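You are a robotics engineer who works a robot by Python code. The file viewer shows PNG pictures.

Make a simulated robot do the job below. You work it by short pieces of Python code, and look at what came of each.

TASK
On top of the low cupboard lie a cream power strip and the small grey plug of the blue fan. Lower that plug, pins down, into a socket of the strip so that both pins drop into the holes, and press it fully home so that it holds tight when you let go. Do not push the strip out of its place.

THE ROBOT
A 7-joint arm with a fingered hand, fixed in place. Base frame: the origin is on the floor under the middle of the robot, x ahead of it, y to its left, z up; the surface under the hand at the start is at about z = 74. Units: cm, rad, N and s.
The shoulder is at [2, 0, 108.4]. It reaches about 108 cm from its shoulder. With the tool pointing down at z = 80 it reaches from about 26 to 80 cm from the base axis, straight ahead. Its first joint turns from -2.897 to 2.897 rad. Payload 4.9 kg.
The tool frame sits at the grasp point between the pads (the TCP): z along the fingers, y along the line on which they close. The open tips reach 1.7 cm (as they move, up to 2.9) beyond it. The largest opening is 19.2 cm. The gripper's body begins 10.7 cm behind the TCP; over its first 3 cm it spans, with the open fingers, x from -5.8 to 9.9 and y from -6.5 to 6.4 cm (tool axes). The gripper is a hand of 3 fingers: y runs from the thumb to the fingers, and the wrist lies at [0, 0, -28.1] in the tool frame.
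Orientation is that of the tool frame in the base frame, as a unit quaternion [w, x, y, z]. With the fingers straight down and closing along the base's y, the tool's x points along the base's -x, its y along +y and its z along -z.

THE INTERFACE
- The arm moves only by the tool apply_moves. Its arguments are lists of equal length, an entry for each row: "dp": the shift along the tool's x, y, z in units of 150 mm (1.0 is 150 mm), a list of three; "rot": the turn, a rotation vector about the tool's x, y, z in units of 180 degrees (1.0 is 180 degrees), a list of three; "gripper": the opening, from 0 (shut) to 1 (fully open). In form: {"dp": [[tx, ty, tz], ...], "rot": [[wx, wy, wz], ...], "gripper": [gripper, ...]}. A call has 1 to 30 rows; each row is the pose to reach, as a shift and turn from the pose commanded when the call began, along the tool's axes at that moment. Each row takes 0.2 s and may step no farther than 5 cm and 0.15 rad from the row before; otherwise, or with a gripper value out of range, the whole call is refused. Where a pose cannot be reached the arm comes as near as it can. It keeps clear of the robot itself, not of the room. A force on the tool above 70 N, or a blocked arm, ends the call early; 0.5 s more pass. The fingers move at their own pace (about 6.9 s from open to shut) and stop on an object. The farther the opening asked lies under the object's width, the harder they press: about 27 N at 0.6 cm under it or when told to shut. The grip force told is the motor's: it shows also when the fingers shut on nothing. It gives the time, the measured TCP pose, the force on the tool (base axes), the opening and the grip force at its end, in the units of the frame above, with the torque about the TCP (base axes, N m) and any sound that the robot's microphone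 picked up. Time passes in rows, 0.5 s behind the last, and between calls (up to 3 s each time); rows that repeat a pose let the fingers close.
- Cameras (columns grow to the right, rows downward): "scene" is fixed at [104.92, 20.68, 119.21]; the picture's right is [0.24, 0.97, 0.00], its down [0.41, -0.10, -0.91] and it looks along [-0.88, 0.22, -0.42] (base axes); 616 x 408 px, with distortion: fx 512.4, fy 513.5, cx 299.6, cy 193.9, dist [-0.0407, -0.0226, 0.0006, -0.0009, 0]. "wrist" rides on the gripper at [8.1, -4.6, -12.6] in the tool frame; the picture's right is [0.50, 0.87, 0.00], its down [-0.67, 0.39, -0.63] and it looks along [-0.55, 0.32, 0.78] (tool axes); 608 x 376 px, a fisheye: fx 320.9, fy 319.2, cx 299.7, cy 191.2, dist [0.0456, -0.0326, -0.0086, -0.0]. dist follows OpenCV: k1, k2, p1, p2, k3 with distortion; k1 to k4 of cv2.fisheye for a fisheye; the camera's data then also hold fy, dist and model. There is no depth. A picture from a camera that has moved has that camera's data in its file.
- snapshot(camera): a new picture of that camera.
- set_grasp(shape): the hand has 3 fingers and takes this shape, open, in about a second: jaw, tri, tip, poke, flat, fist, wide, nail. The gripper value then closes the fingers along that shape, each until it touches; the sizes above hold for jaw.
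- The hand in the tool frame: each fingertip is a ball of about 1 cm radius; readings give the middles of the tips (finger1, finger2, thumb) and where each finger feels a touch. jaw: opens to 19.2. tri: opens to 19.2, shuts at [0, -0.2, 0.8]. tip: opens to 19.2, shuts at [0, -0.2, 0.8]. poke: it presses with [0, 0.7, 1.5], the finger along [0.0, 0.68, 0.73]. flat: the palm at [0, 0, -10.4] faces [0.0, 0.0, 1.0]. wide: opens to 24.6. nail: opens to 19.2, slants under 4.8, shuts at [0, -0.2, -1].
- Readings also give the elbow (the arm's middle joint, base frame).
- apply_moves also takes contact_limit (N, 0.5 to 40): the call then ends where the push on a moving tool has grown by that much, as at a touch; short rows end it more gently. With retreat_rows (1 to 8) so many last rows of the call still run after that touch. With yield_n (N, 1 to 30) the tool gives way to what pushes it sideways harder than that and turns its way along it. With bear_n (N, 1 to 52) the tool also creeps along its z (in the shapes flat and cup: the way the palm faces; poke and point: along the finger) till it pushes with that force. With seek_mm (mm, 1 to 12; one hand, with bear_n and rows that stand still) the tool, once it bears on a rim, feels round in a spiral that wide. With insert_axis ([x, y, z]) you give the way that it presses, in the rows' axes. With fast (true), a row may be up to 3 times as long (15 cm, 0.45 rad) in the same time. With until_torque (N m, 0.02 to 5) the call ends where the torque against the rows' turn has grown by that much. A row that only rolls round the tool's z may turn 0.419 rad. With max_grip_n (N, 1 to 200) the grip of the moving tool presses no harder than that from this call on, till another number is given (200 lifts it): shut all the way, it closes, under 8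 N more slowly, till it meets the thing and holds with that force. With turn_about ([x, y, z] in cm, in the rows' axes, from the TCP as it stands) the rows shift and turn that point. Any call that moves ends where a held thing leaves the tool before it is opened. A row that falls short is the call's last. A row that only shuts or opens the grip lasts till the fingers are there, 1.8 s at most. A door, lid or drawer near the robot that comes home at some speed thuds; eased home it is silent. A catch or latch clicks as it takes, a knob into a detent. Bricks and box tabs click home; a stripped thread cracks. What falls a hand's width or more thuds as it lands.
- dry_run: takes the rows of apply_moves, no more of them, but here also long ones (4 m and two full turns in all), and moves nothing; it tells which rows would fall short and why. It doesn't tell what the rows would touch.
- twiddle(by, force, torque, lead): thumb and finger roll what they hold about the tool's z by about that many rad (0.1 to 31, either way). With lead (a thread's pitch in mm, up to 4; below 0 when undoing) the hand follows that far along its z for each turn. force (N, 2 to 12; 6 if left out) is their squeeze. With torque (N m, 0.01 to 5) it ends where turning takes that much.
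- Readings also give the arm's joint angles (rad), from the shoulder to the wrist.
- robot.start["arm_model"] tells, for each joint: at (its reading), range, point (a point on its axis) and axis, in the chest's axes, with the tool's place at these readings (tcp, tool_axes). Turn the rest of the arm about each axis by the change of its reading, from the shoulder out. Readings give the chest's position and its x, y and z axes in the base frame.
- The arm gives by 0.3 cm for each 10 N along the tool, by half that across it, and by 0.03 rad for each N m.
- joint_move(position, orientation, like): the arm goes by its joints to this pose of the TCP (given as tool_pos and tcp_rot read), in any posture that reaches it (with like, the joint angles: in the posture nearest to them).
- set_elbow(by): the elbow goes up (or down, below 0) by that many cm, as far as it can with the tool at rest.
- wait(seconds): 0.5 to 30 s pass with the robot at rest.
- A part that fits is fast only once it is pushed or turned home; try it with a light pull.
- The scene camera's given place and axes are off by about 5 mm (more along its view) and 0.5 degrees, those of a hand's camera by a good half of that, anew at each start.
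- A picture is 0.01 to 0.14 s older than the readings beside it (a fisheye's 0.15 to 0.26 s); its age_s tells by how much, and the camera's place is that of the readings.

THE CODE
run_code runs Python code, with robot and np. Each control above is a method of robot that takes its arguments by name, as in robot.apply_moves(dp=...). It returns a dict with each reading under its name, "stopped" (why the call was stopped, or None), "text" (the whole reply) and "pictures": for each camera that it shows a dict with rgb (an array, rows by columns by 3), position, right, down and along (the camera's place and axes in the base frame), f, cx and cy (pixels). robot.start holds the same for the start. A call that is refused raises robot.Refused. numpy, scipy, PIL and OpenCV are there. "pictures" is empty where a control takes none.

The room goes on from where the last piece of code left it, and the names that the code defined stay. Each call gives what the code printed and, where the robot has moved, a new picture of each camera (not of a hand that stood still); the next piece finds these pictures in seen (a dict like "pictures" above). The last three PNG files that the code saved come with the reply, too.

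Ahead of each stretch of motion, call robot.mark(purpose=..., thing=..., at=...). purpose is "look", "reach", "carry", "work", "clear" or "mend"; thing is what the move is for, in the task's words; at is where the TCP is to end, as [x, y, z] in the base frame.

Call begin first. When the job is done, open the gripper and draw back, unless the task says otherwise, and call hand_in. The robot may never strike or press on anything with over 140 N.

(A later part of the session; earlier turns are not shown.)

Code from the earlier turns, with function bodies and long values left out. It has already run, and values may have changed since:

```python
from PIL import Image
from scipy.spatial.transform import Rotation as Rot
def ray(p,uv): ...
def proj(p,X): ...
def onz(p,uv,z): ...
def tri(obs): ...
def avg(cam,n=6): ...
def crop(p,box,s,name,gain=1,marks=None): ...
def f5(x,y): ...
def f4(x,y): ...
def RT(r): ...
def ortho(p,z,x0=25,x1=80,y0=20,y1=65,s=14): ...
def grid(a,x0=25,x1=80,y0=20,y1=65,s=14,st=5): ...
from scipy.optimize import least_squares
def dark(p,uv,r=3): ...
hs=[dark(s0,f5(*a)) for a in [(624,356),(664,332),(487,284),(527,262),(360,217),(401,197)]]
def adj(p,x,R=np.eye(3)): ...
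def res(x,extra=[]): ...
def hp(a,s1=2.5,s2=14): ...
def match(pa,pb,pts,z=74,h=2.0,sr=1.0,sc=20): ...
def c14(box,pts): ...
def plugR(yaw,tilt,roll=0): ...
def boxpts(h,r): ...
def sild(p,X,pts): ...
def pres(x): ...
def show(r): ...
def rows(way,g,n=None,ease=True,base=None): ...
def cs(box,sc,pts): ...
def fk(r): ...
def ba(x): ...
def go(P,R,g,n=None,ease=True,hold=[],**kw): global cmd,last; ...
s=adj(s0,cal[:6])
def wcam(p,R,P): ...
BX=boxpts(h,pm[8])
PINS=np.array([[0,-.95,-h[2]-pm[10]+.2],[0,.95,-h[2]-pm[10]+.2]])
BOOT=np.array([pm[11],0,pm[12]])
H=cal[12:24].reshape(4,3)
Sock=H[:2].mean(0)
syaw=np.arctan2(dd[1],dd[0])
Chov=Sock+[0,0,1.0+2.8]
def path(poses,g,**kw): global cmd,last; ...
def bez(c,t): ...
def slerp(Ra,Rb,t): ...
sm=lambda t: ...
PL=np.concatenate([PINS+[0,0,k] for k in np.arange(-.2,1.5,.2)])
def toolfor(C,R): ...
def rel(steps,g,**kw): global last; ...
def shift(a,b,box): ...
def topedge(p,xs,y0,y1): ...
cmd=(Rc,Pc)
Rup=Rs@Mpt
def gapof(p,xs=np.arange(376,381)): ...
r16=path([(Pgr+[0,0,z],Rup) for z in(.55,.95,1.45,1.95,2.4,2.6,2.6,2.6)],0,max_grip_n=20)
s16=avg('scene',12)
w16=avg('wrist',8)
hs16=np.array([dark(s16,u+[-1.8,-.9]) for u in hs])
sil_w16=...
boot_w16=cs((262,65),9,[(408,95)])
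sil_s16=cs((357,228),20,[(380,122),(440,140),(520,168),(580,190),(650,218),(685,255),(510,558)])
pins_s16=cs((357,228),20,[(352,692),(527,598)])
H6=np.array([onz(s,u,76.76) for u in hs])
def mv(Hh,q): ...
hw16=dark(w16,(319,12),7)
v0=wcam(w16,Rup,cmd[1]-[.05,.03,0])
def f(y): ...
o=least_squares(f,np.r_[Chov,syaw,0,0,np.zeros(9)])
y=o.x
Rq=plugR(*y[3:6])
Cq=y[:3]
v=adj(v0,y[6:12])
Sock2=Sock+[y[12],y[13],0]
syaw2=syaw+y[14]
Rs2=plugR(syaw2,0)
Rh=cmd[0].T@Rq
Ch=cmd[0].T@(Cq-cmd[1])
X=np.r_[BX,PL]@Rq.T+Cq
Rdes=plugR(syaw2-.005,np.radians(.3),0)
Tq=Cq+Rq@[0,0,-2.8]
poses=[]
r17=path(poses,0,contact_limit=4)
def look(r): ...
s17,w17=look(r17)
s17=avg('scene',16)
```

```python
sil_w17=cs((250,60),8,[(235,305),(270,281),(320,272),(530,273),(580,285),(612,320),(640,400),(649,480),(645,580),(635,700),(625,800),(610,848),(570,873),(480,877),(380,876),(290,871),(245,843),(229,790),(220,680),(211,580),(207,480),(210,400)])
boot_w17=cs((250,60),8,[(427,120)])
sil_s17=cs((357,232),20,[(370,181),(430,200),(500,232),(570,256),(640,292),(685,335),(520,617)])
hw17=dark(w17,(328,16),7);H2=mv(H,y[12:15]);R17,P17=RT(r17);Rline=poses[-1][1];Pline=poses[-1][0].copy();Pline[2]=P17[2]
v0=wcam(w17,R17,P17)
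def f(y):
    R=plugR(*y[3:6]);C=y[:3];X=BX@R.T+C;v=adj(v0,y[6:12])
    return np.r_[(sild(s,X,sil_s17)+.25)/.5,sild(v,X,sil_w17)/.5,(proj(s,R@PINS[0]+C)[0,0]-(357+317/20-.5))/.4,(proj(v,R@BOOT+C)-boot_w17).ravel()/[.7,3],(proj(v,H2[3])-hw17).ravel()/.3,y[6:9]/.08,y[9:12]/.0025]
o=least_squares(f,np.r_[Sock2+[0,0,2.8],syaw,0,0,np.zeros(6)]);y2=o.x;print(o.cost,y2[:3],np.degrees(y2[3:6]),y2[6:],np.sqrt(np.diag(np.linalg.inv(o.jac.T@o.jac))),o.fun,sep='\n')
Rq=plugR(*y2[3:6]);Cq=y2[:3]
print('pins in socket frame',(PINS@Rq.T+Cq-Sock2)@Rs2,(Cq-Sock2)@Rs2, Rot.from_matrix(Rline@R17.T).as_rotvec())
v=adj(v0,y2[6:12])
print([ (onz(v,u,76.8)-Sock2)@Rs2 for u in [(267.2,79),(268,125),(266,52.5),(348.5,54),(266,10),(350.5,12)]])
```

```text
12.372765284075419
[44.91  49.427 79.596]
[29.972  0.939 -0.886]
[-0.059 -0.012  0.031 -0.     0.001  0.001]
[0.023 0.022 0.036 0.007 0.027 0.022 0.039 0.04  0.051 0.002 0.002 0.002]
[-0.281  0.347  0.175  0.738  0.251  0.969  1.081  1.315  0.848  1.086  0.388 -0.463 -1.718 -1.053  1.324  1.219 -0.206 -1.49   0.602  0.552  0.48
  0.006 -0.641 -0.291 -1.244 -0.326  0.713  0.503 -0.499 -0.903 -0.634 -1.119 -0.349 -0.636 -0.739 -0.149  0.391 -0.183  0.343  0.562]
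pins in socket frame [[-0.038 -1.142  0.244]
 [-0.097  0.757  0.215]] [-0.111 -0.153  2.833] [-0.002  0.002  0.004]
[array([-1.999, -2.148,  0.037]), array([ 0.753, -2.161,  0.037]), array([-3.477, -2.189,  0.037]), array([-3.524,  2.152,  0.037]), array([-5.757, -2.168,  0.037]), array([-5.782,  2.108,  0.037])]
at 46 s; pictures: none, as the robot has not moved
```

```python
Pline[2]=80.30;cmd=(Rline,Pline.copy())
Cq_=Cq+Rs2@[.01,.02,-.05]
Rh=cmd[0].T@Rq;Ch=cmd[0].T@(Cq_-cmd[1])
Rdes=plugR(syaw2,np.radians(.6),np.radians(-.5))
Tq=Cq_+Rq@[0,0,-2.8]
poses=[]
for t,z in((.2,.1),(.7,.15),(1,.15),(1,.05)):
    R_=slerp(Rq,Rdes,t);Tp=Tq+(Sock2-Tq)*t;Tp[2]=Sock2[2]+z;poses.append(toolfor(Tp+R_@[0,0,2.8],R_))
def at(z): return toolfor(Sock2+[0,0,z]+Rdes@[0,0,2.8],Rdes)
for z in [-.07,-.2,-.35,-.55,-.8,-1.05,-1.25,-1.4,-1.5,-1.5,-1.5]: poses.append(at(z))
r18=path(poses,0,contact_limit=4)
s18,w18=look(r18)
```

```text
every row is in reach
fingertips at the last pose, as now bent (base frame): [[44.8, 51.8, 78.2], [47.0, 50.7, 78.2], [46.5, 48.3, 78.2]]
t: 48.7
tool_pos: [46.64, 50.49, 80.17]
tcp_rot: [-0.037, 0.021, 0.999, -0.025]
ft_force: [0.4, 0.0, 0.9]
moment: [-0.01, -0.02, 0.01]
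opening: 2.3
grip_force: 20.5
shape: jaw
fingertips: [[1.94, 1.23, 0.57], [-0.44, 0.16, 0.47], [-0.05, -2.2, 0.72]]
touch: [[1.61, 0.54, 0.62], [0.24, -0.12, 0.55], [0.33, -1.65, 0.55]]
joint angles: [-0.935, 0.852, 0.183, 1.059, 0.035, 1.133, -0.613]
elbow: [20.79, 25.03, 126.07]
joints allow a turn about the tool's z of: [3.491, -2.269]
chest position: [0.06, 0.16, 108.46]
chest axes: [[1.0, 0.0, -0.0001], [0.0, 1.0, -0.0001], [0.0001, 0.0001, 1.0]]
stopped in row 8: the force on the tool changed by as much as was asked; the commanded pose now lies on the row's line, as far along as the tool got
cmd [46.64 50.49 80.17] tips [[44.714 51.775 79.68 ]
 [47.05  50.608 79.662]
 [46.548 48.258 79.562]]
gap (array([-1.632, -1.214]), array([1.76]))
strip [0.027 0.075] [0.045 0.02 ]
at 49 s; pictures: scene, wrist, a.png, b.png
```

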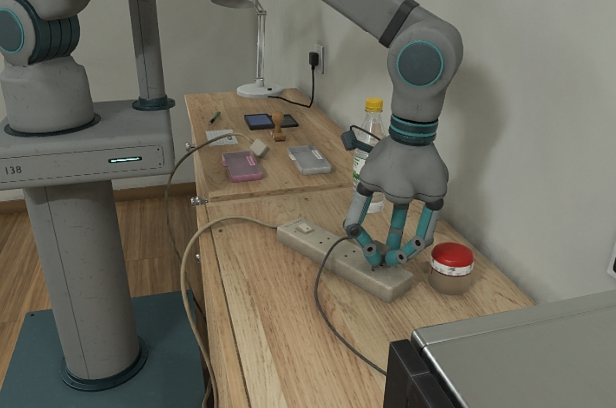

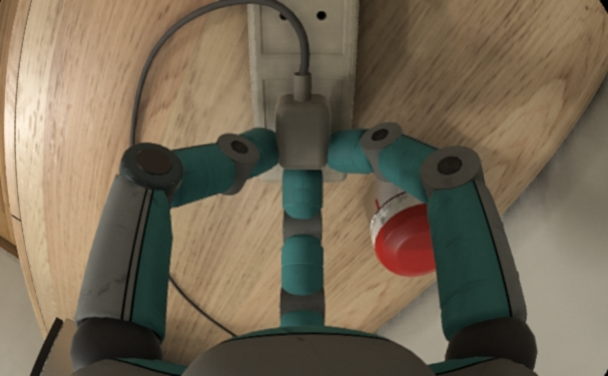

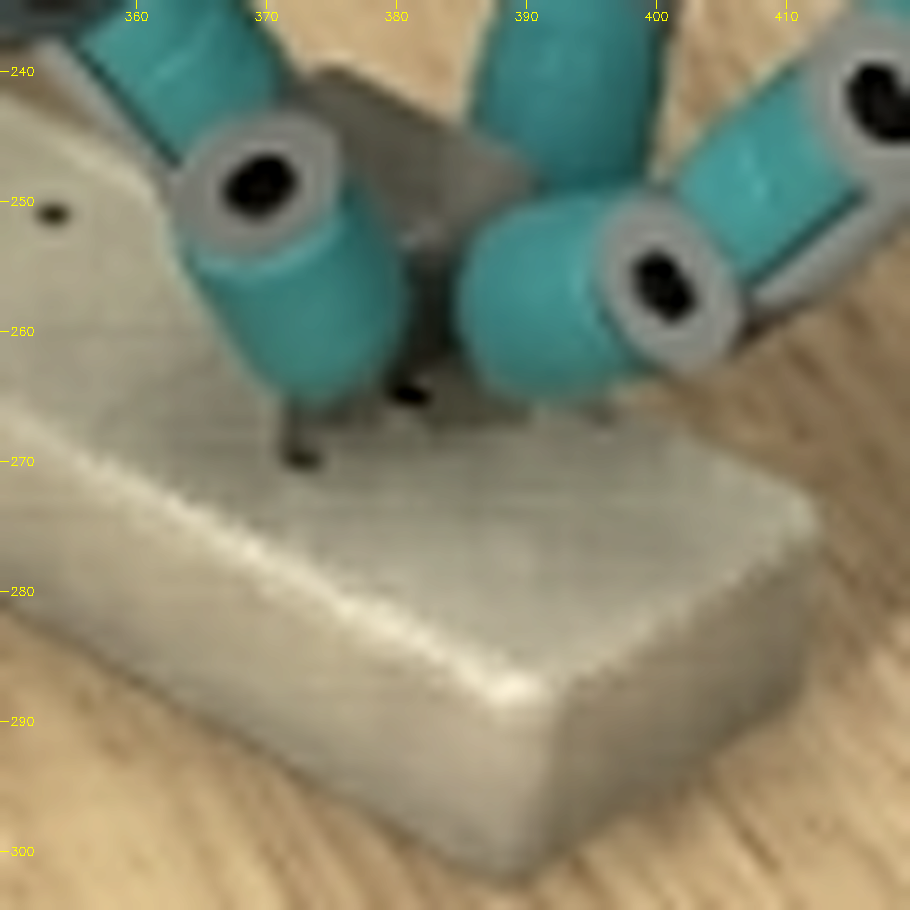

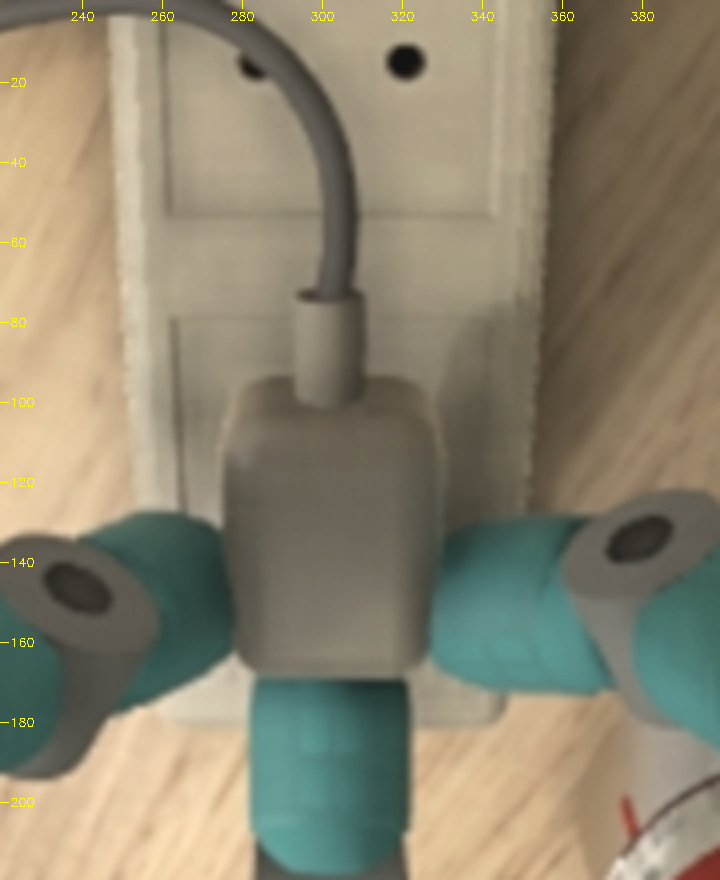

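```python
s18=avg('scene',16)
ims=[]
for p in(s16,s17,s18):
    crop(p,(366,256,388,276),22,'t.png',2.2,hs16[:2]);ims.append(np.array(Image.open('t.png')))
import os;os.remove('t.png')
Image.fromarray(np.hstack(ims)).save('a.png')
for p in(s17,s18): print(p['rgb'][263:273,368:385].mean(2).round().astype(int))
hh=Sock2+Rs2@[0,-.95,0];u0=proj(s,hh)[0];print(u0,[proj(s,hh+Rs2@d)[0]-u0 for d in np.eye(3)*.1])
```

```text
[[88 75 71 73 73 74 75 74 70 67 63 54 38 38 40 44 47]
 [90 84 74 70 69 69 70 68 67 64 61 45 33 50 48 51 49]
 [88 89 85 71 63 63 65 63 61 56 56 47 24 19 15 51 53]
 [90 90 90 75 56 60 69 65 61 55 53 61 55 49 48 58 57]
 [85 87 87 78 53 57 71 70 61 56 53 62 64 62 62 56 59]
 [88 89 90 79 53 58 69 71 64 61 56 64 66 65 69 62 64]
 [84 84 85 74 53 52 62 71 67 68 69 71 73 71 72 68 71]
 [87 86 85 78 61 42 53 81 82 81 82 84 85 82 81 81 82]
 [90 88 86 91 87 74 79 91 90 89 90 92 94 91 92 91 91]
 [92 89 89 95 95 93 94 94 93 92 91 94 96 94 94 94 93]]
[[89 77 71 73 74 75 74 74 70 65 62 47 31 31 38 43 44]
 [89 88 78 72 69 69 70 68 66 61 57 41 26 28 52 51 51]
 [86 88 89 77 62 64 67 63 55 53 52 45 21  8 18 48 53]
 [88 88 92 75 53 57 58 51 48 53 53 60 62 55 46 53 54]
 [85 85 88 74 52 55 55 51 52 58 57 65 75 71 61 52 54]
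 [89 89 91 71 54 61 66 69 68 68 68 71 73 72 73 65 69]
 [84 84 86 65 47 53 63 75 73 71 71 72 73 73 75 72 74]
 [87 87 89 74 44 37 55 82 82 81 80 81 81 81 83 84 85]
 [90 89 89 90 85 76 79 87 85 85 85 87 90 88 88 88 87]
 [94 90 91 95 99 97 92 89 89 87 87 91 94 92 90 91 91]]
[372.904 269.709] [array([0.525, 0.275]), array([ 0.431, -0.256]), array([ 0.045, -0.571])]
at 49 s; pictures: a.png
```

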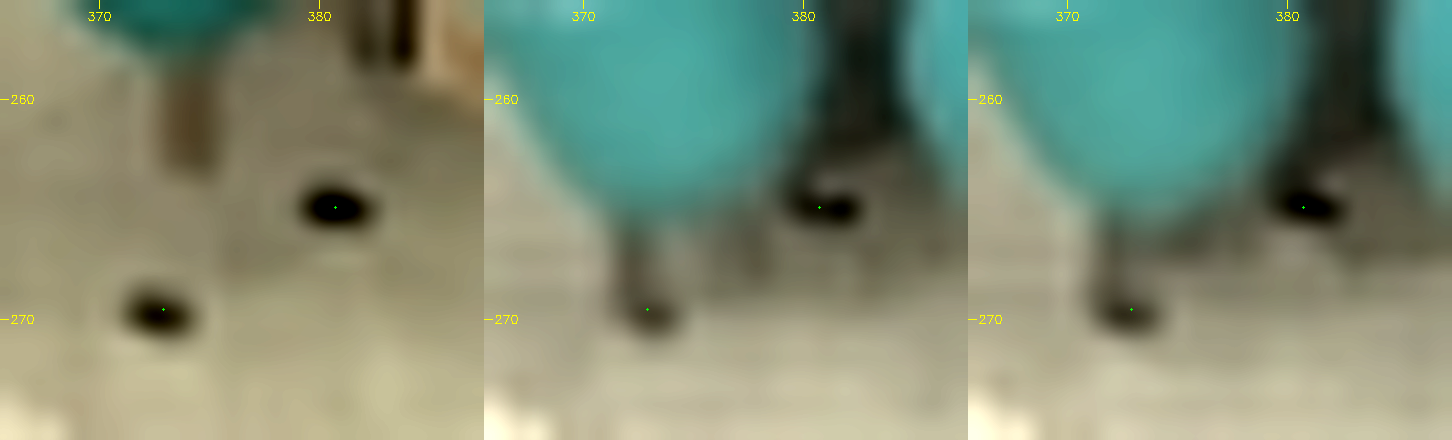

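```python
Pl,Rl=poses[-1];Pl=Pl.copy();print(Pl);Pl[2]=80.2;cmd=(Rl,Pl.copy())
ex_=Rs2[:,0]
poses=[(Pl+ex_*a+[0,0,z],Rl) for a,z in[(.05,.08),(.13,.1),(.16,.06),(.16,-.05),(.16,-.17),(.16,-.3),(.16,-.48),(.16,-.7),(.16,-.95),(.16,-1.15),(.16,-1.3),(.16,-1.38),(.16,-1.38),(.16,-1.38)]]
r19=path(poses,0,contact_limit=4)
s19,w19=look(r19)
```

```text
[46.753 50.61  78.804]
every row is in reach
fingertips at the last pose, as now bent (base frame): [[44.9, 51.8, 78.3], [47.2, 50.7, 78.3], [46.7, 48.4, 78.3]]
t: 51.6
tool_pos: [46.79, 50.53, 78.77]
tcp_rot: [-0.037, 0.021, 0.999, -0.025]
ft_force: [-0.5, 0.5, 0.1]
mean force: [-0.43, -0.26, -0.01]
moment: [0.0, -0.03, 0.0]
opening: 2.35
grip_force: 13.8
shape: jaw
fingertips: [[1.94, 1.23, 0.57], [-0.41, 0.27, 0.48], [-0.01, -2.34, 0.67]]
touch: [[1.54, 0.56, 0.64], [0.19, -0.08, 0.46], [0.34, -1.7, 0.7]]
joint angles: [-0.934, 0.878, 0.187, 1.044, 0.035, 1.117, -0.613]
elbow: [20.79, 25.49, 125.2]
joints allow a turn about the tool's z of: [3.491, -2.269]
chest position: [0.06, 0.16, 108.46]
chest axes: [[1.0, 0.0, -0.0001], [0.0, 1.0, -0.0001], [0.0001, 0.0001, 1.0]]
cmd [46.894 50.686 78.82 ] tips [[44.864 51.815 78.28 ]
 [47.173 50.758 78.248]
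 [46.656 48.162 78.222]]
gap (array([-1.485, -0.736]), array([0.403]))
strip [0.209 0.328] [0.1   0.059]
at 52 s; pictures: scene, wrist, a.png, b.png
```

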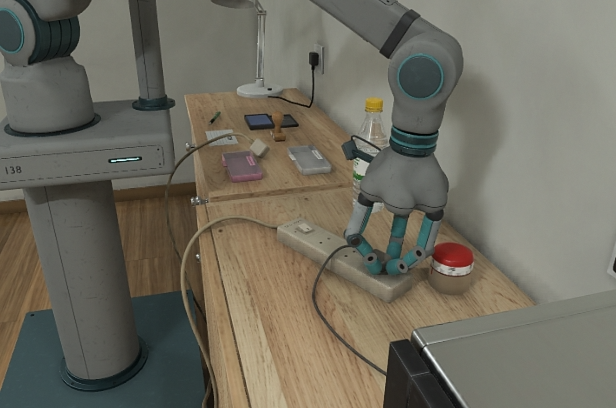

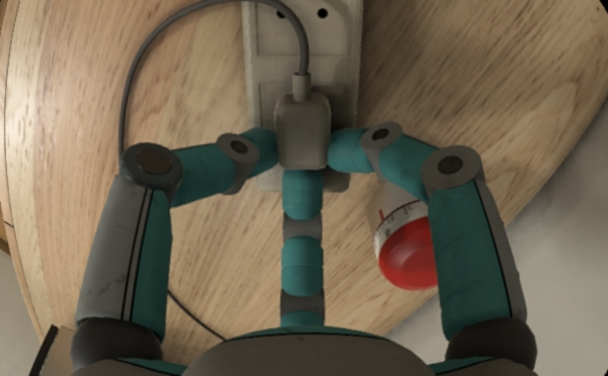

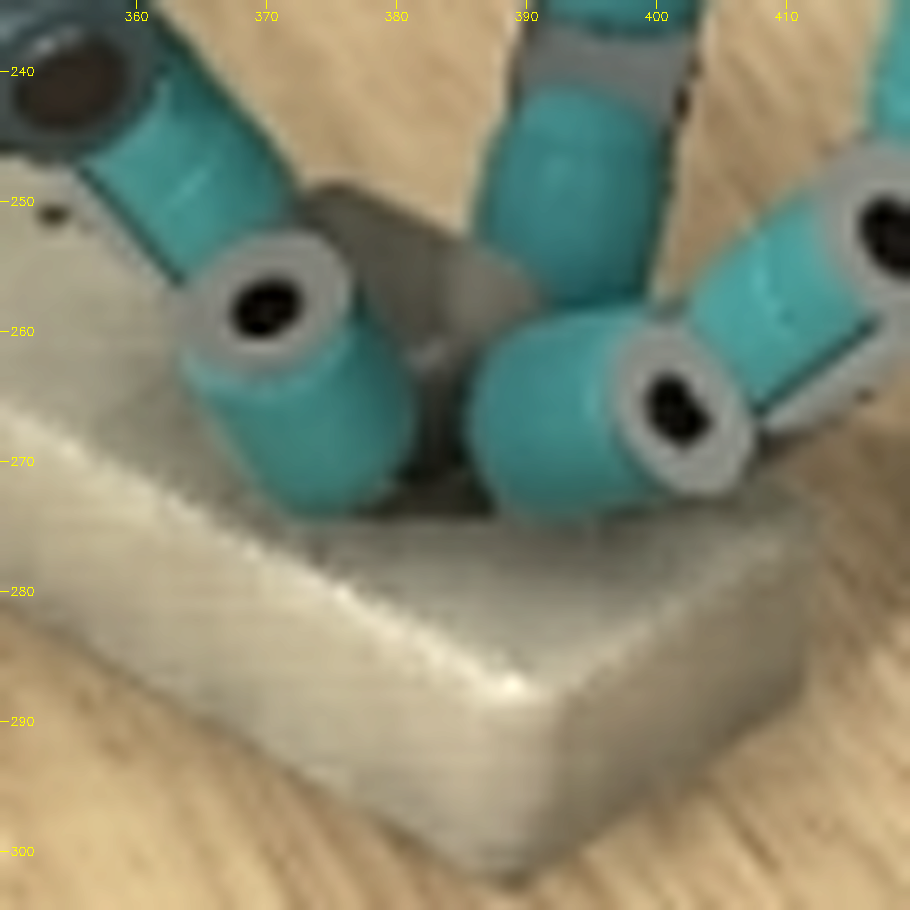

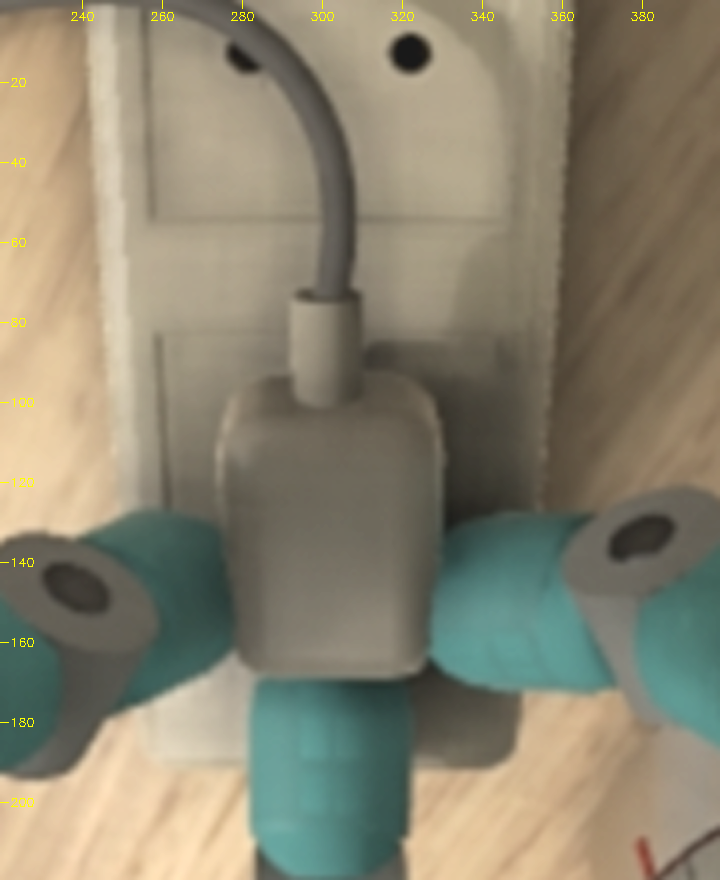

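```python
P19=cmd[1].copy();inw=np.array([-.67,-.74,0])
poses=[(P19+inw*a+[0,0,-z],Rl) for a,z in[(.03,.08),(.05,.18),(.07,.3),(.09,.42),(.1,.5),(.1,.5),(.1,.5)]]
r20=path(poses,0)
s20,w20=look(r20)
```

```text
every row is in reach
fingertips at the last pose, as now bent (base frame): [[44.8, 51.8, 77.8], [47.1, 50.8, 77.8], [46.6, 48.2, 77.8]]
t: 53.1
tool_pos: [46.78, 50.55, 78.68]
tcp_rot: [-0.037, 0.021, 0.999, -0.025]
ft_force: [-1.2, -0.6, 5.1]
mean force: [-0.96, 0.03, 5.18]
moment: [-0.05, 0.02, 0.01]
opening: 2.36
grip_force: 20.6
shape: jaw
fingertips: [[1.94, 1.23, 0.57], [-0.38, 0.21, 0.5], [0.01, -2.23, 0.66]]
touch: [[1.67, 0.61, 0.6], [0.16, -0.22, 0.63], [0.3, -1.74, 0.62]]
joint angles: [-0.934, 0.876, 0.19, 1.047, 0.035, 1.112, -0.614]
elbow: [20.82, 25.22, 125.07]
joints allow a turn about the tool's z of: [3.491, -2.269]
chest position: [0.05, 0.16, 108.46]
chest axes: [[1.0, 0.0, 0.0], [0.0, 1.0, 0.0], [0.0, 0.0, 1.0]]
cmd [46.827 50.612 78.32 ] tips [[44.854 51.835 78.19 ]
 [47.13  50.719 78.144]
 [46.631 48.293 78.138]]
gap (array([-1.45 , -0.804]), array([0.184]))
strip [0.193 0.274] [0.12  0.095]
at 53 s; pictures: scene, wrist, a.png, b.png
```

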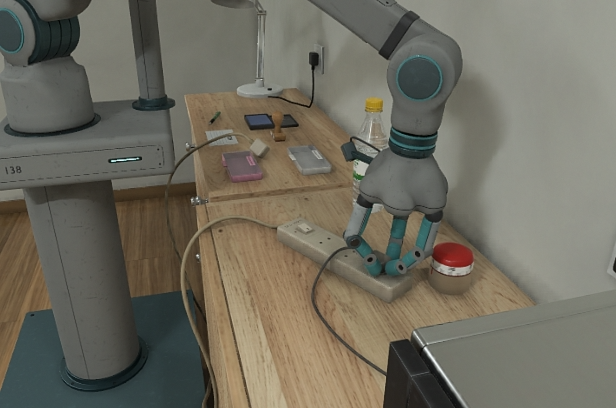

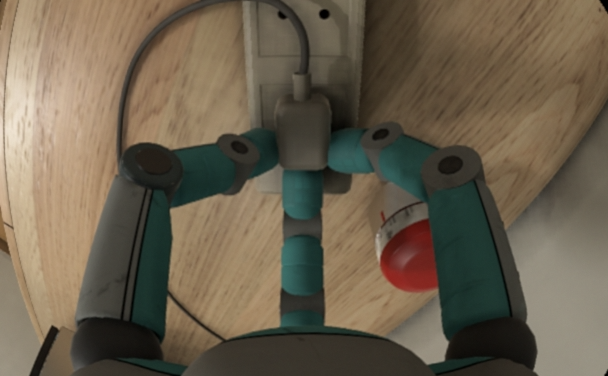

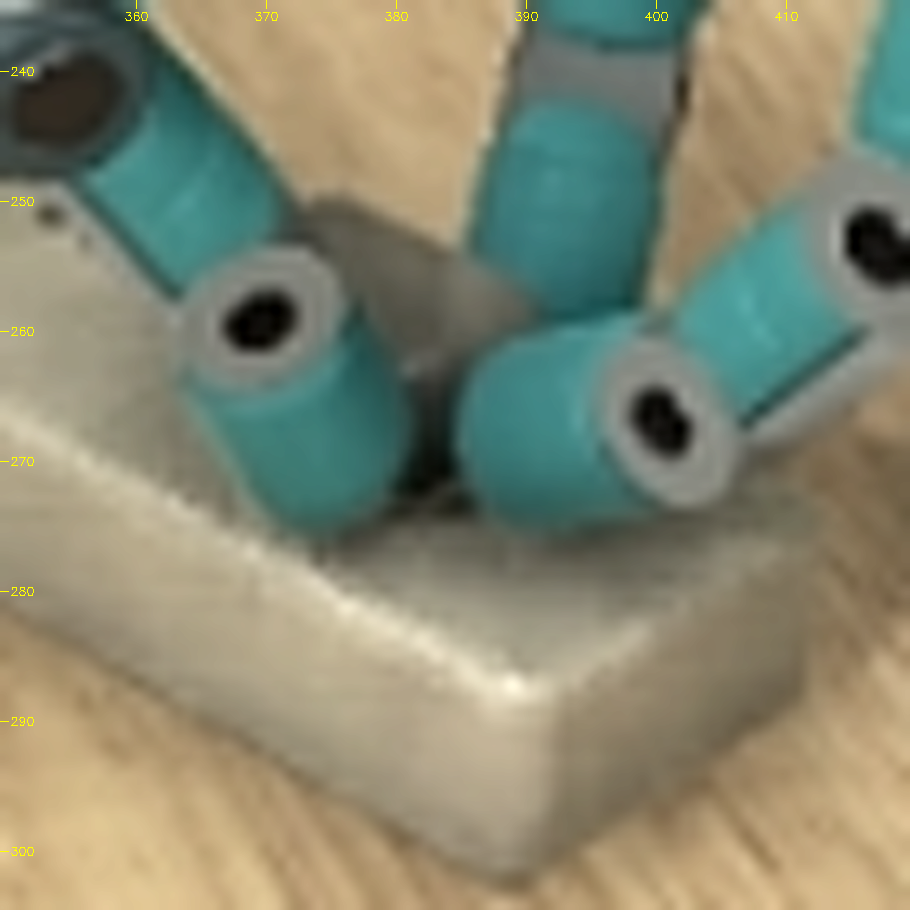

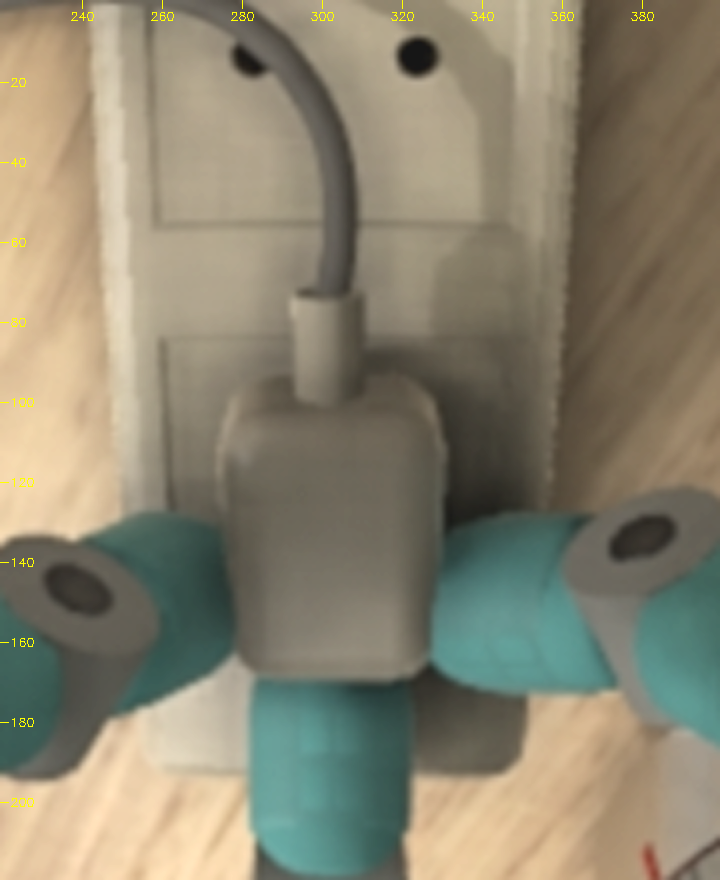

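```python
P20=cmd[1].copy()
poses=[(P20+np.array([-.09,-.06,-.58])*t,Rl) for t in(.25,.55,.85,1,1,1)]
r21=path(poses,0)
s21,w21=look(r21)
R_,P_=RT(r21);print(np.array(r21['touch'])@R_.T+P_)
```

```text
every row is in reach
fingertips at the last pose, as now bent (base frame): [[44.7, 51.7, 77.3], [47.0, 50.6, 77.2], [46.5, 48.2, 77.3]]
t: 54.4
tool_pos: [46.75, 50.59, 78.6]
tcp_rot: [-0.035, 0.021, 0.999, -0.025]
ft_force: [-1.1, -1.3, 14.7]
mean force: [-1.41, -1.69, 13.98]
moment: [-0.11, 0.11, -0.02]
opening: 2.45
grip_force: 19.7
shape: jaw
fingertips: [[1.91, 1.16, 0.59], [-0.38, 0.21, 0.5], [0.01, -2.23, 0.66]]
touch: [[1.64, 0.64, 0.58], [0.22, -0.17, 0.55], [0.27, -1.66, 0.61]]
joint angles: [-0.934, 0.876, 0.19, 1.047, 0.035, 1.11, -0.614]
elbow: [20.82, 25.7, 125.07]
joints allow a turn about the tool's z of: [3.491, -2.269]
chest position: [0.04, 0.15, 108.46]
chest axes: [[1.0, 0.0, 0.0001], [0.0, 1.0, 0.0001], [-0.0001, -0.0001, 1.0]]
cmd [46.737 50.552 77.74 ] tips [[44.851 51.802 78.084]
 [47.102 50.759 78.065]
 [46.604 48.333 78.058]]
gap (array([-1.478, -0.854]), array([0.175]))
strip [0.315 0.292] [0.16  0.112]
[[45.1   51.272 78.102]
 [46.485 50.403 78.076]
 [46.371 48.916 78.096]]
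at 54 s; pictures: scene, wrist, a.png, b.png
```

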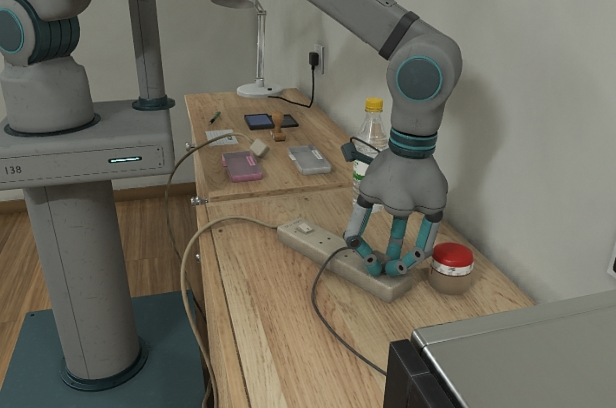

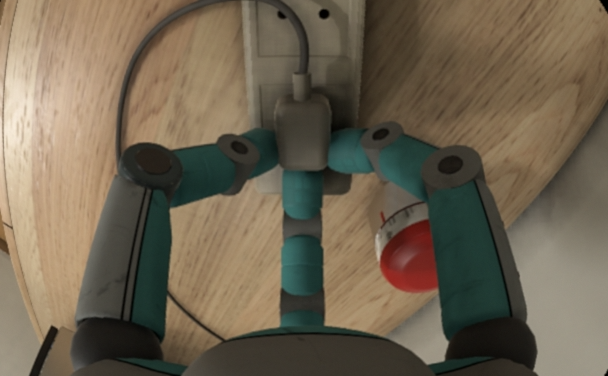

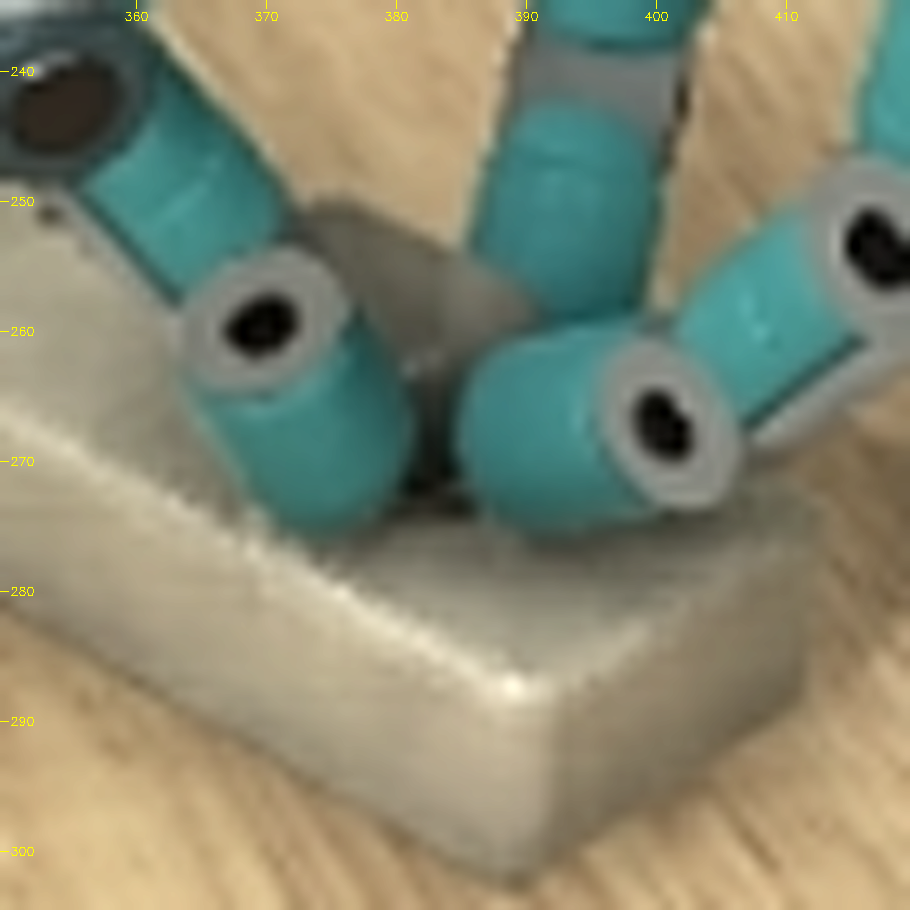

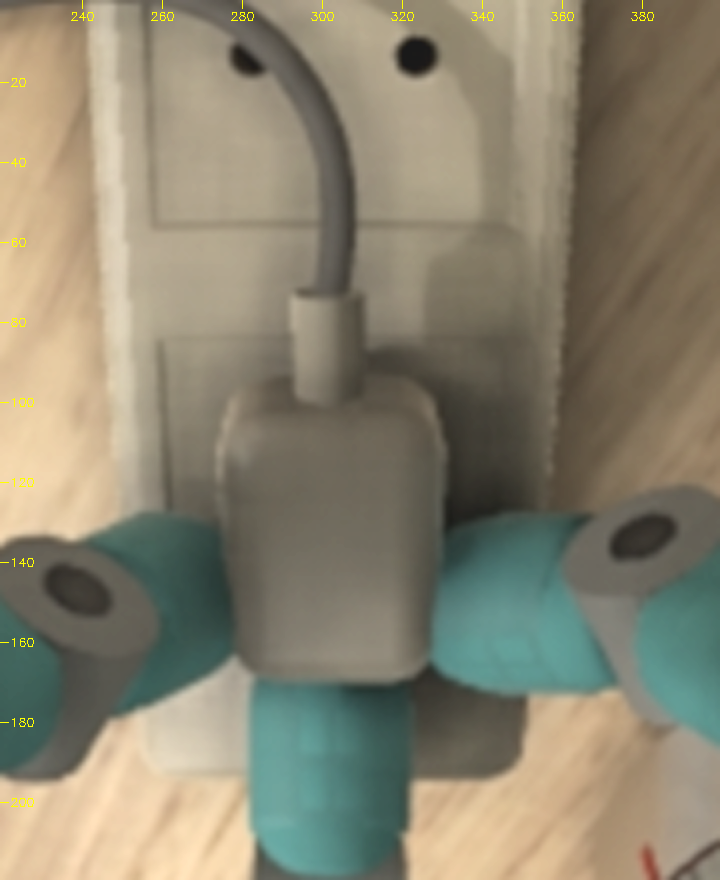

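```python
P21=cmd[1].copy();Pz=np.array([46.85,50.63,78.76])
robot.mark(purpose='work',thing='light test pull on the grey plug',at=Pz.round(1).tolist())
poses=[(P21+(Pz-P21)*t,Rl) for t in(.2,.45,.7,.87,.96,1,1,1,1,1,1)]
r22=path(poses,0)
s22,w22=look(r22)
```

```text
every row is in reach
fingertips at the last pose, as now bent (base frame): [[44.9, 51.8, 78.4], [47.1, 50.7, 78.3], [46.6, 48.3, 78.3]]
t: 56.7
tool_pos: [46.81, 50.6, 78.62]
tcp_rot: [-0.037, 0.02, 0.999, -0.025]
ft_force: [0.7, 0.6, -1.1]
mean force: [-0.16, -0.07, -0.41]
moment: [0.01, 0.01, 0.01]
opening: 2.41
grip_force: 14.0
shape: jaw
fingertips: [[1.9, 1.27, 0.65], [-0.44, 0.26, 0.49], [0.01, -2.23, 0.66]]
touch: [[1.52, 0.67, 0.56], [0.23, -0.11, 0.57], [0.28, -1.78, 0.6]]
joint angles: [-0.934, 0.873, 0.19, 1.049, 0.035, 1.114, -0.614]
elbow: [20.89, 25.28, 125.25]
joints allow a turn about the tool's z of: [3.491, -2.269]
chest position: [0.06, 0.16, 108.46]
chest axes: [[1.0, 0.0, -0.0001], [0.0, 1.0, -0.0001], [0.0001, 0.0001, 1.0]]
cmd [46.85 50.63 78.76] tips [[44.916 51.915 78.046]
 [47.222 50.817 78.087]
 [46.666 48.343 78.078]]
gap (array([-1.497, -0.716]), array([0.339]))
strip [0.257 0.317] [0.112 0.064]
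at 57 s; pictures: scene, wrist, a.png, b.png
```

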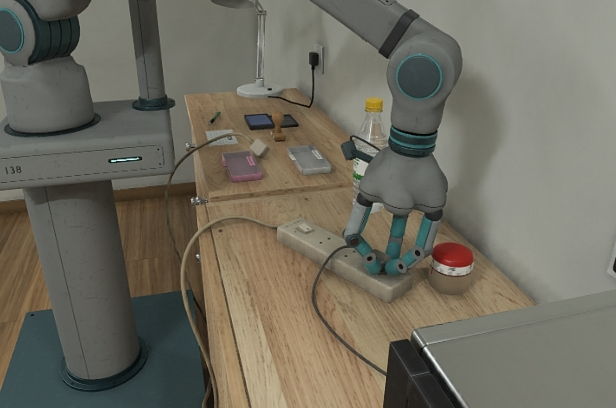

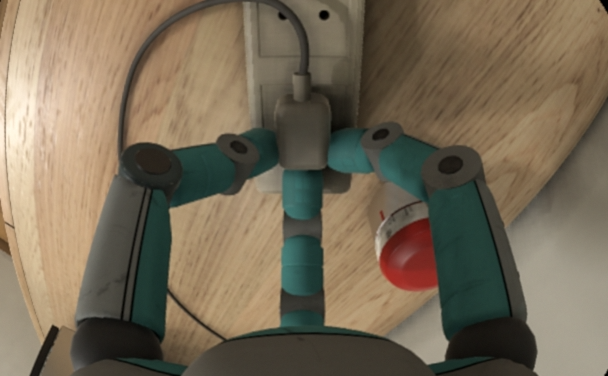

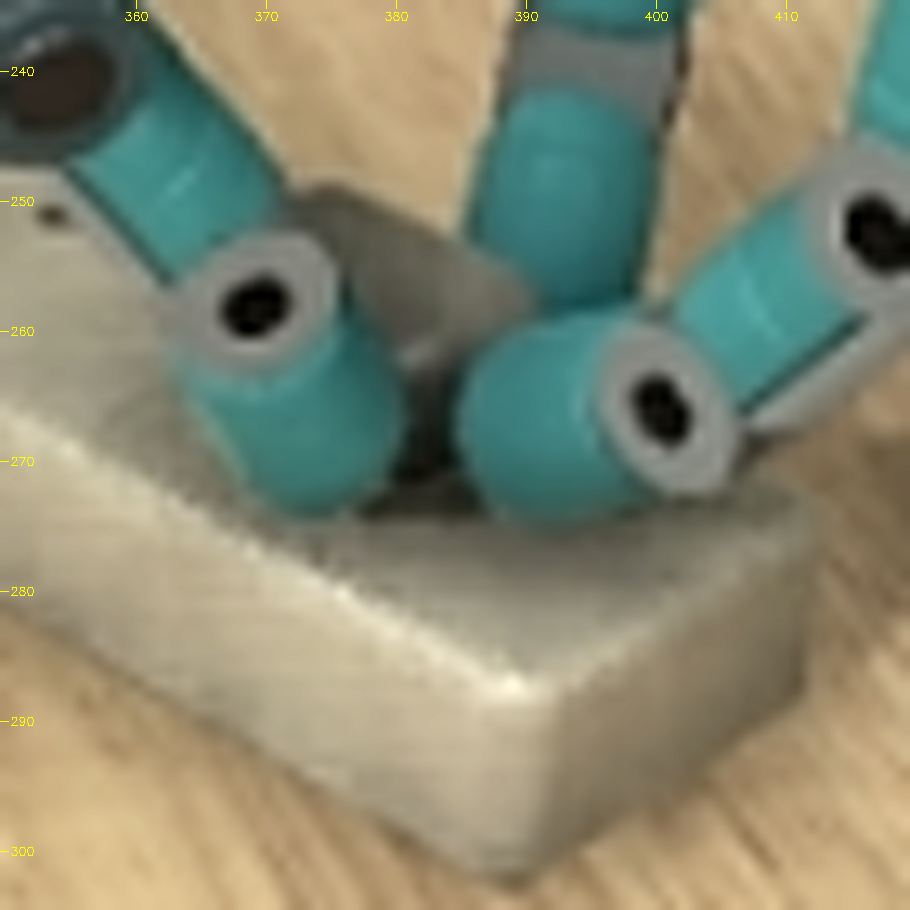

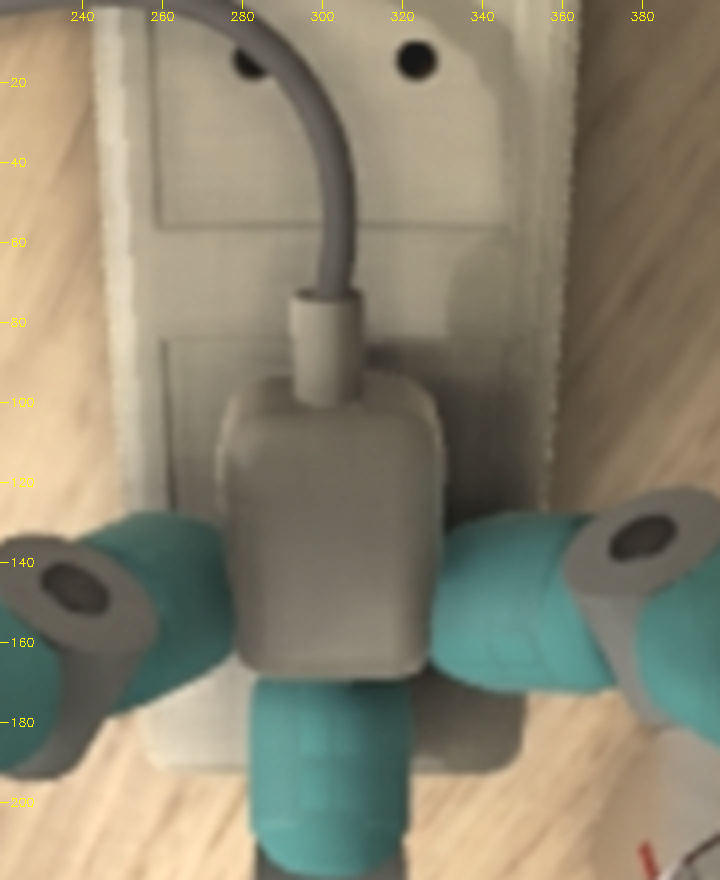

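```python
robot.mark(purpose='work',thing='press the grey plug fully home',at=[46.8,50.6,78.6])
Pa=np.array([46.86,50.66,78.62]);Pb=Pa+[-.27,-.25,-1.5]
poses=[(Pa,Rl)]+[(Pa+(Pb-Pa)*t,Rl) for t in(.12,.3,.5,.7,.88,1,1,1,1)]
r23=path(poses,0)
s23,w23=look(r23)
R_,P_=RT(r23);print(np.array(r23['touch'])@R_.T+P_)
```

```text
every row is in reach
fingertips at the last pose, as now bent (base frame): [[44.6, 51.6, 76.6], [46.9, 50.6, 76.6], [46.4, 48.1, 76.7]]
t: 58.8
tool_pos: [46.72, 50.59, 78.39]
tcp_rot: [-0.036, 0.019, 0.999, -0.024]
ft_force: [1.6, -1.7, 20.9]
mean force: [0.22, -2.3, 21.21]
moment: [-0.18, 0.19, 0.06]
opening: 2.5
grip_force: 20.6
shape: jaw
fingertips: [[1.88, 1.22, 0.44], [-0.32, 0.18, 0.36], [0.01, -2.23, 0.66]]
touch: [[1.51, 0.67, 0.52], [0.3, -0.23, 0.42], [0.31, -1.67, 0.53]]
joint angles: [-0.934, 0.876, 0.194, 1.047, 0.035, 1.105, -0.616]
elbow: [20.76, 25.63, 125.26]
joints allow a turn about the tool's z of: [3.491, -2.269]
chest position: [0.04, 0.14, 108.46]
chest axes: [[1.0, 0.0, 0.0002], [0.0, 1.0, 0.0002], [-0.0002, -0.0002, 1.0]]
cmd [46.59 50.41 77.12] tips [[44.858 51.862 78.025]
 [47.019 50.74  78.   ]
 [46.581 48.334 77.843]]
gap (array([-1.513, -0.738]), array([0.203]))
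strip [0.327 0.371] [0.172 0.084]
[[45.201 51.294 77.946]
 [46.382 50.353 78.004]
 [46.312 48.911 77.966]]
at 59 s; pictures: scene, wrist, a.png, b.png
```

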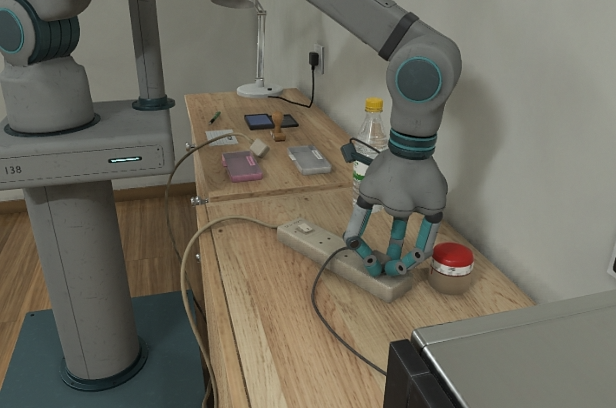

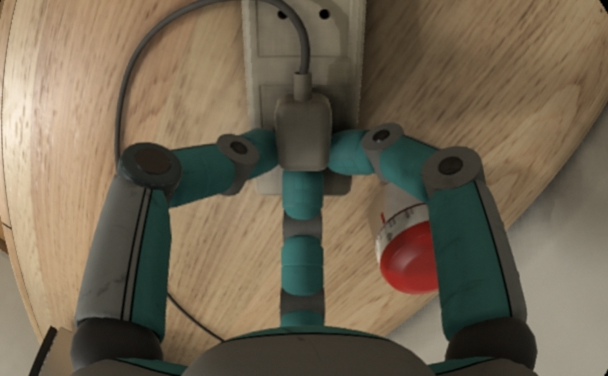

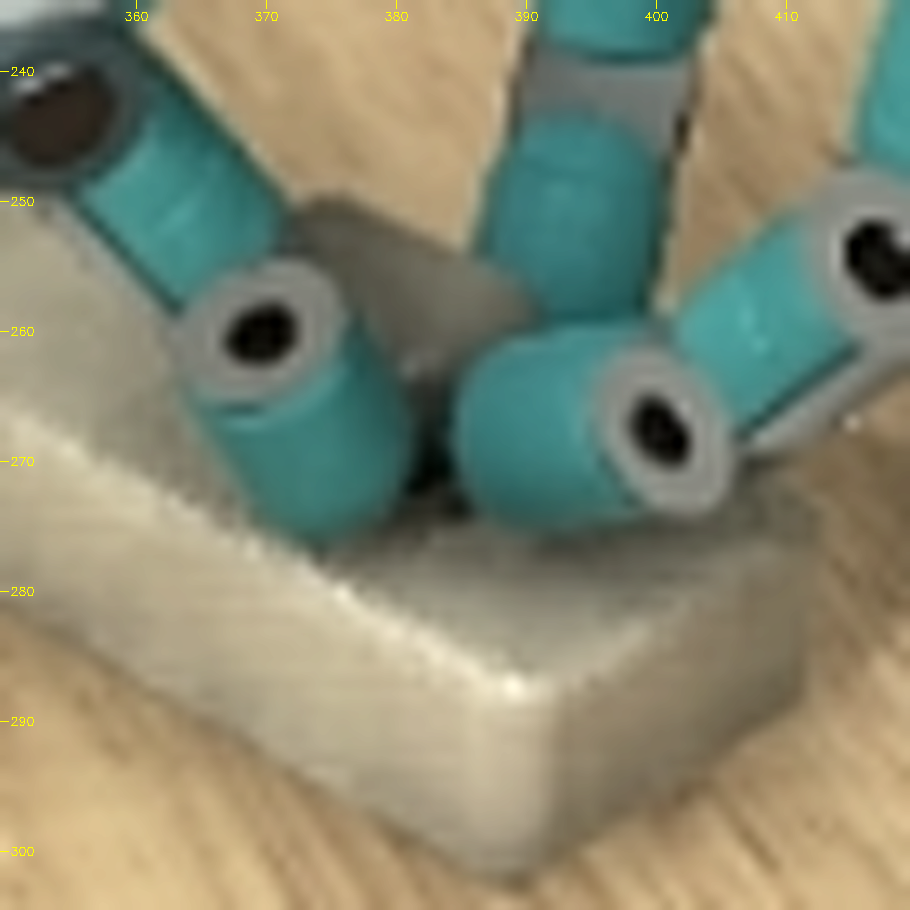

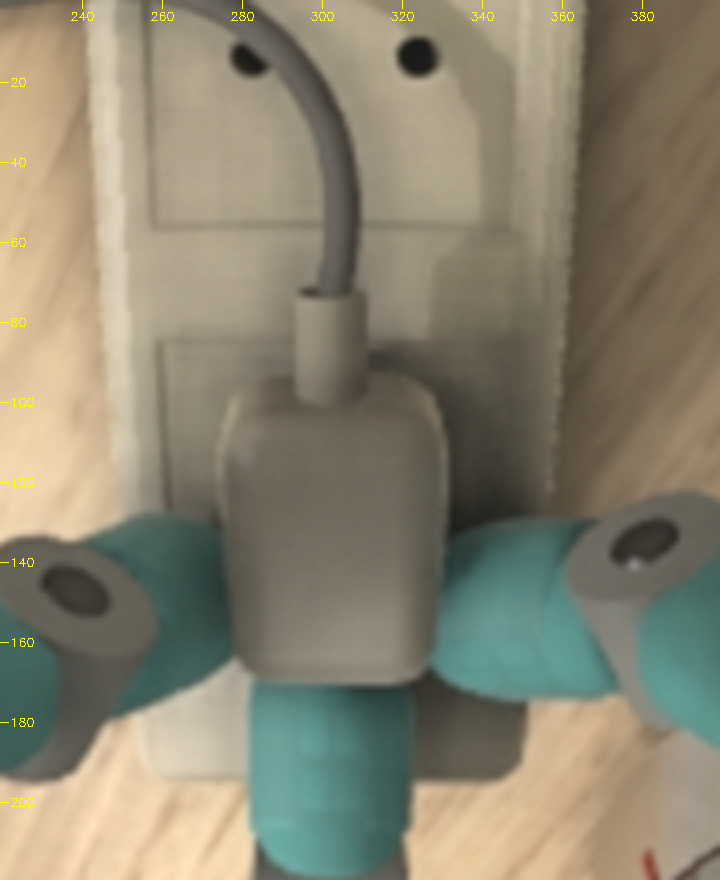

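```python
P23=cmd[1].copy();Pz=np.array([46.87,50.62,78.70])
robot.mark(purpose='work',thing='light test pull on the grey plug',at=Pz.round(1).tolist())
poses=[(P23+(Pz-P23)*t,Rl) for t in(.2,.45,.7,.87,.96,1,1,1,1,1,1)]
r24=path(poses,0)
s24,w24=look(r24)
```

```text
every row is in reach
fingertips at the last pose, as now bent (base frame): [[44.9, 51.8, 78.3], [47.1, 50.7, 78.3], [46.7, 48.3, 78.2]]
t: 61.1
tool_pos: [46.81, 50.56, 78.64]
tcp_rot: [-0.037, 0.02, 0.999, -0.025]
ft_force: [0.2, -0.1, 0.0]
mean force: [-0.26, -0.01, -0.33]
moment: [0.01, -0.02, -0.01]
opening: 2.34
grip_force: 13.8
shape: jaw
fingertips: [[1.96, 1.28, 0.53], [-0.32, 0.18, 0.36], [0.01, -2.23, 0.66]]
touch: [[1.5, 0.75, 0.56], [0.26, -0.19, 0.51], [0.36, -1.58, 0.55]]
joint angles: [-0.934, 0.874, 0.192, 1.045, 0.035, 1.114, -0.614]
elbow: [20.96, 25.45, 125.11]
joints allow a turn about the tool's z of: [3.491, -2.269]
chest position: [0.06, 0.16, 108.46]
chest axes: [[1.0, 0.0, -0.0001], [0.0, 1.0, -0.0001], [0.0001, 0.0001, 1.0]]
cmd [46.87 50.62 78.7 ] tips [[44.866 51.894 78.189]
 [47.109 50.709 78.249]
 [46.666 48.303 78.098]]
gap (array([-1.473, -0.877]), array([0.227]))
strip [0.252 0.249] [0.153 0.077]
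at 61 s; pictures: scene, wrist, a.png, b.png
```

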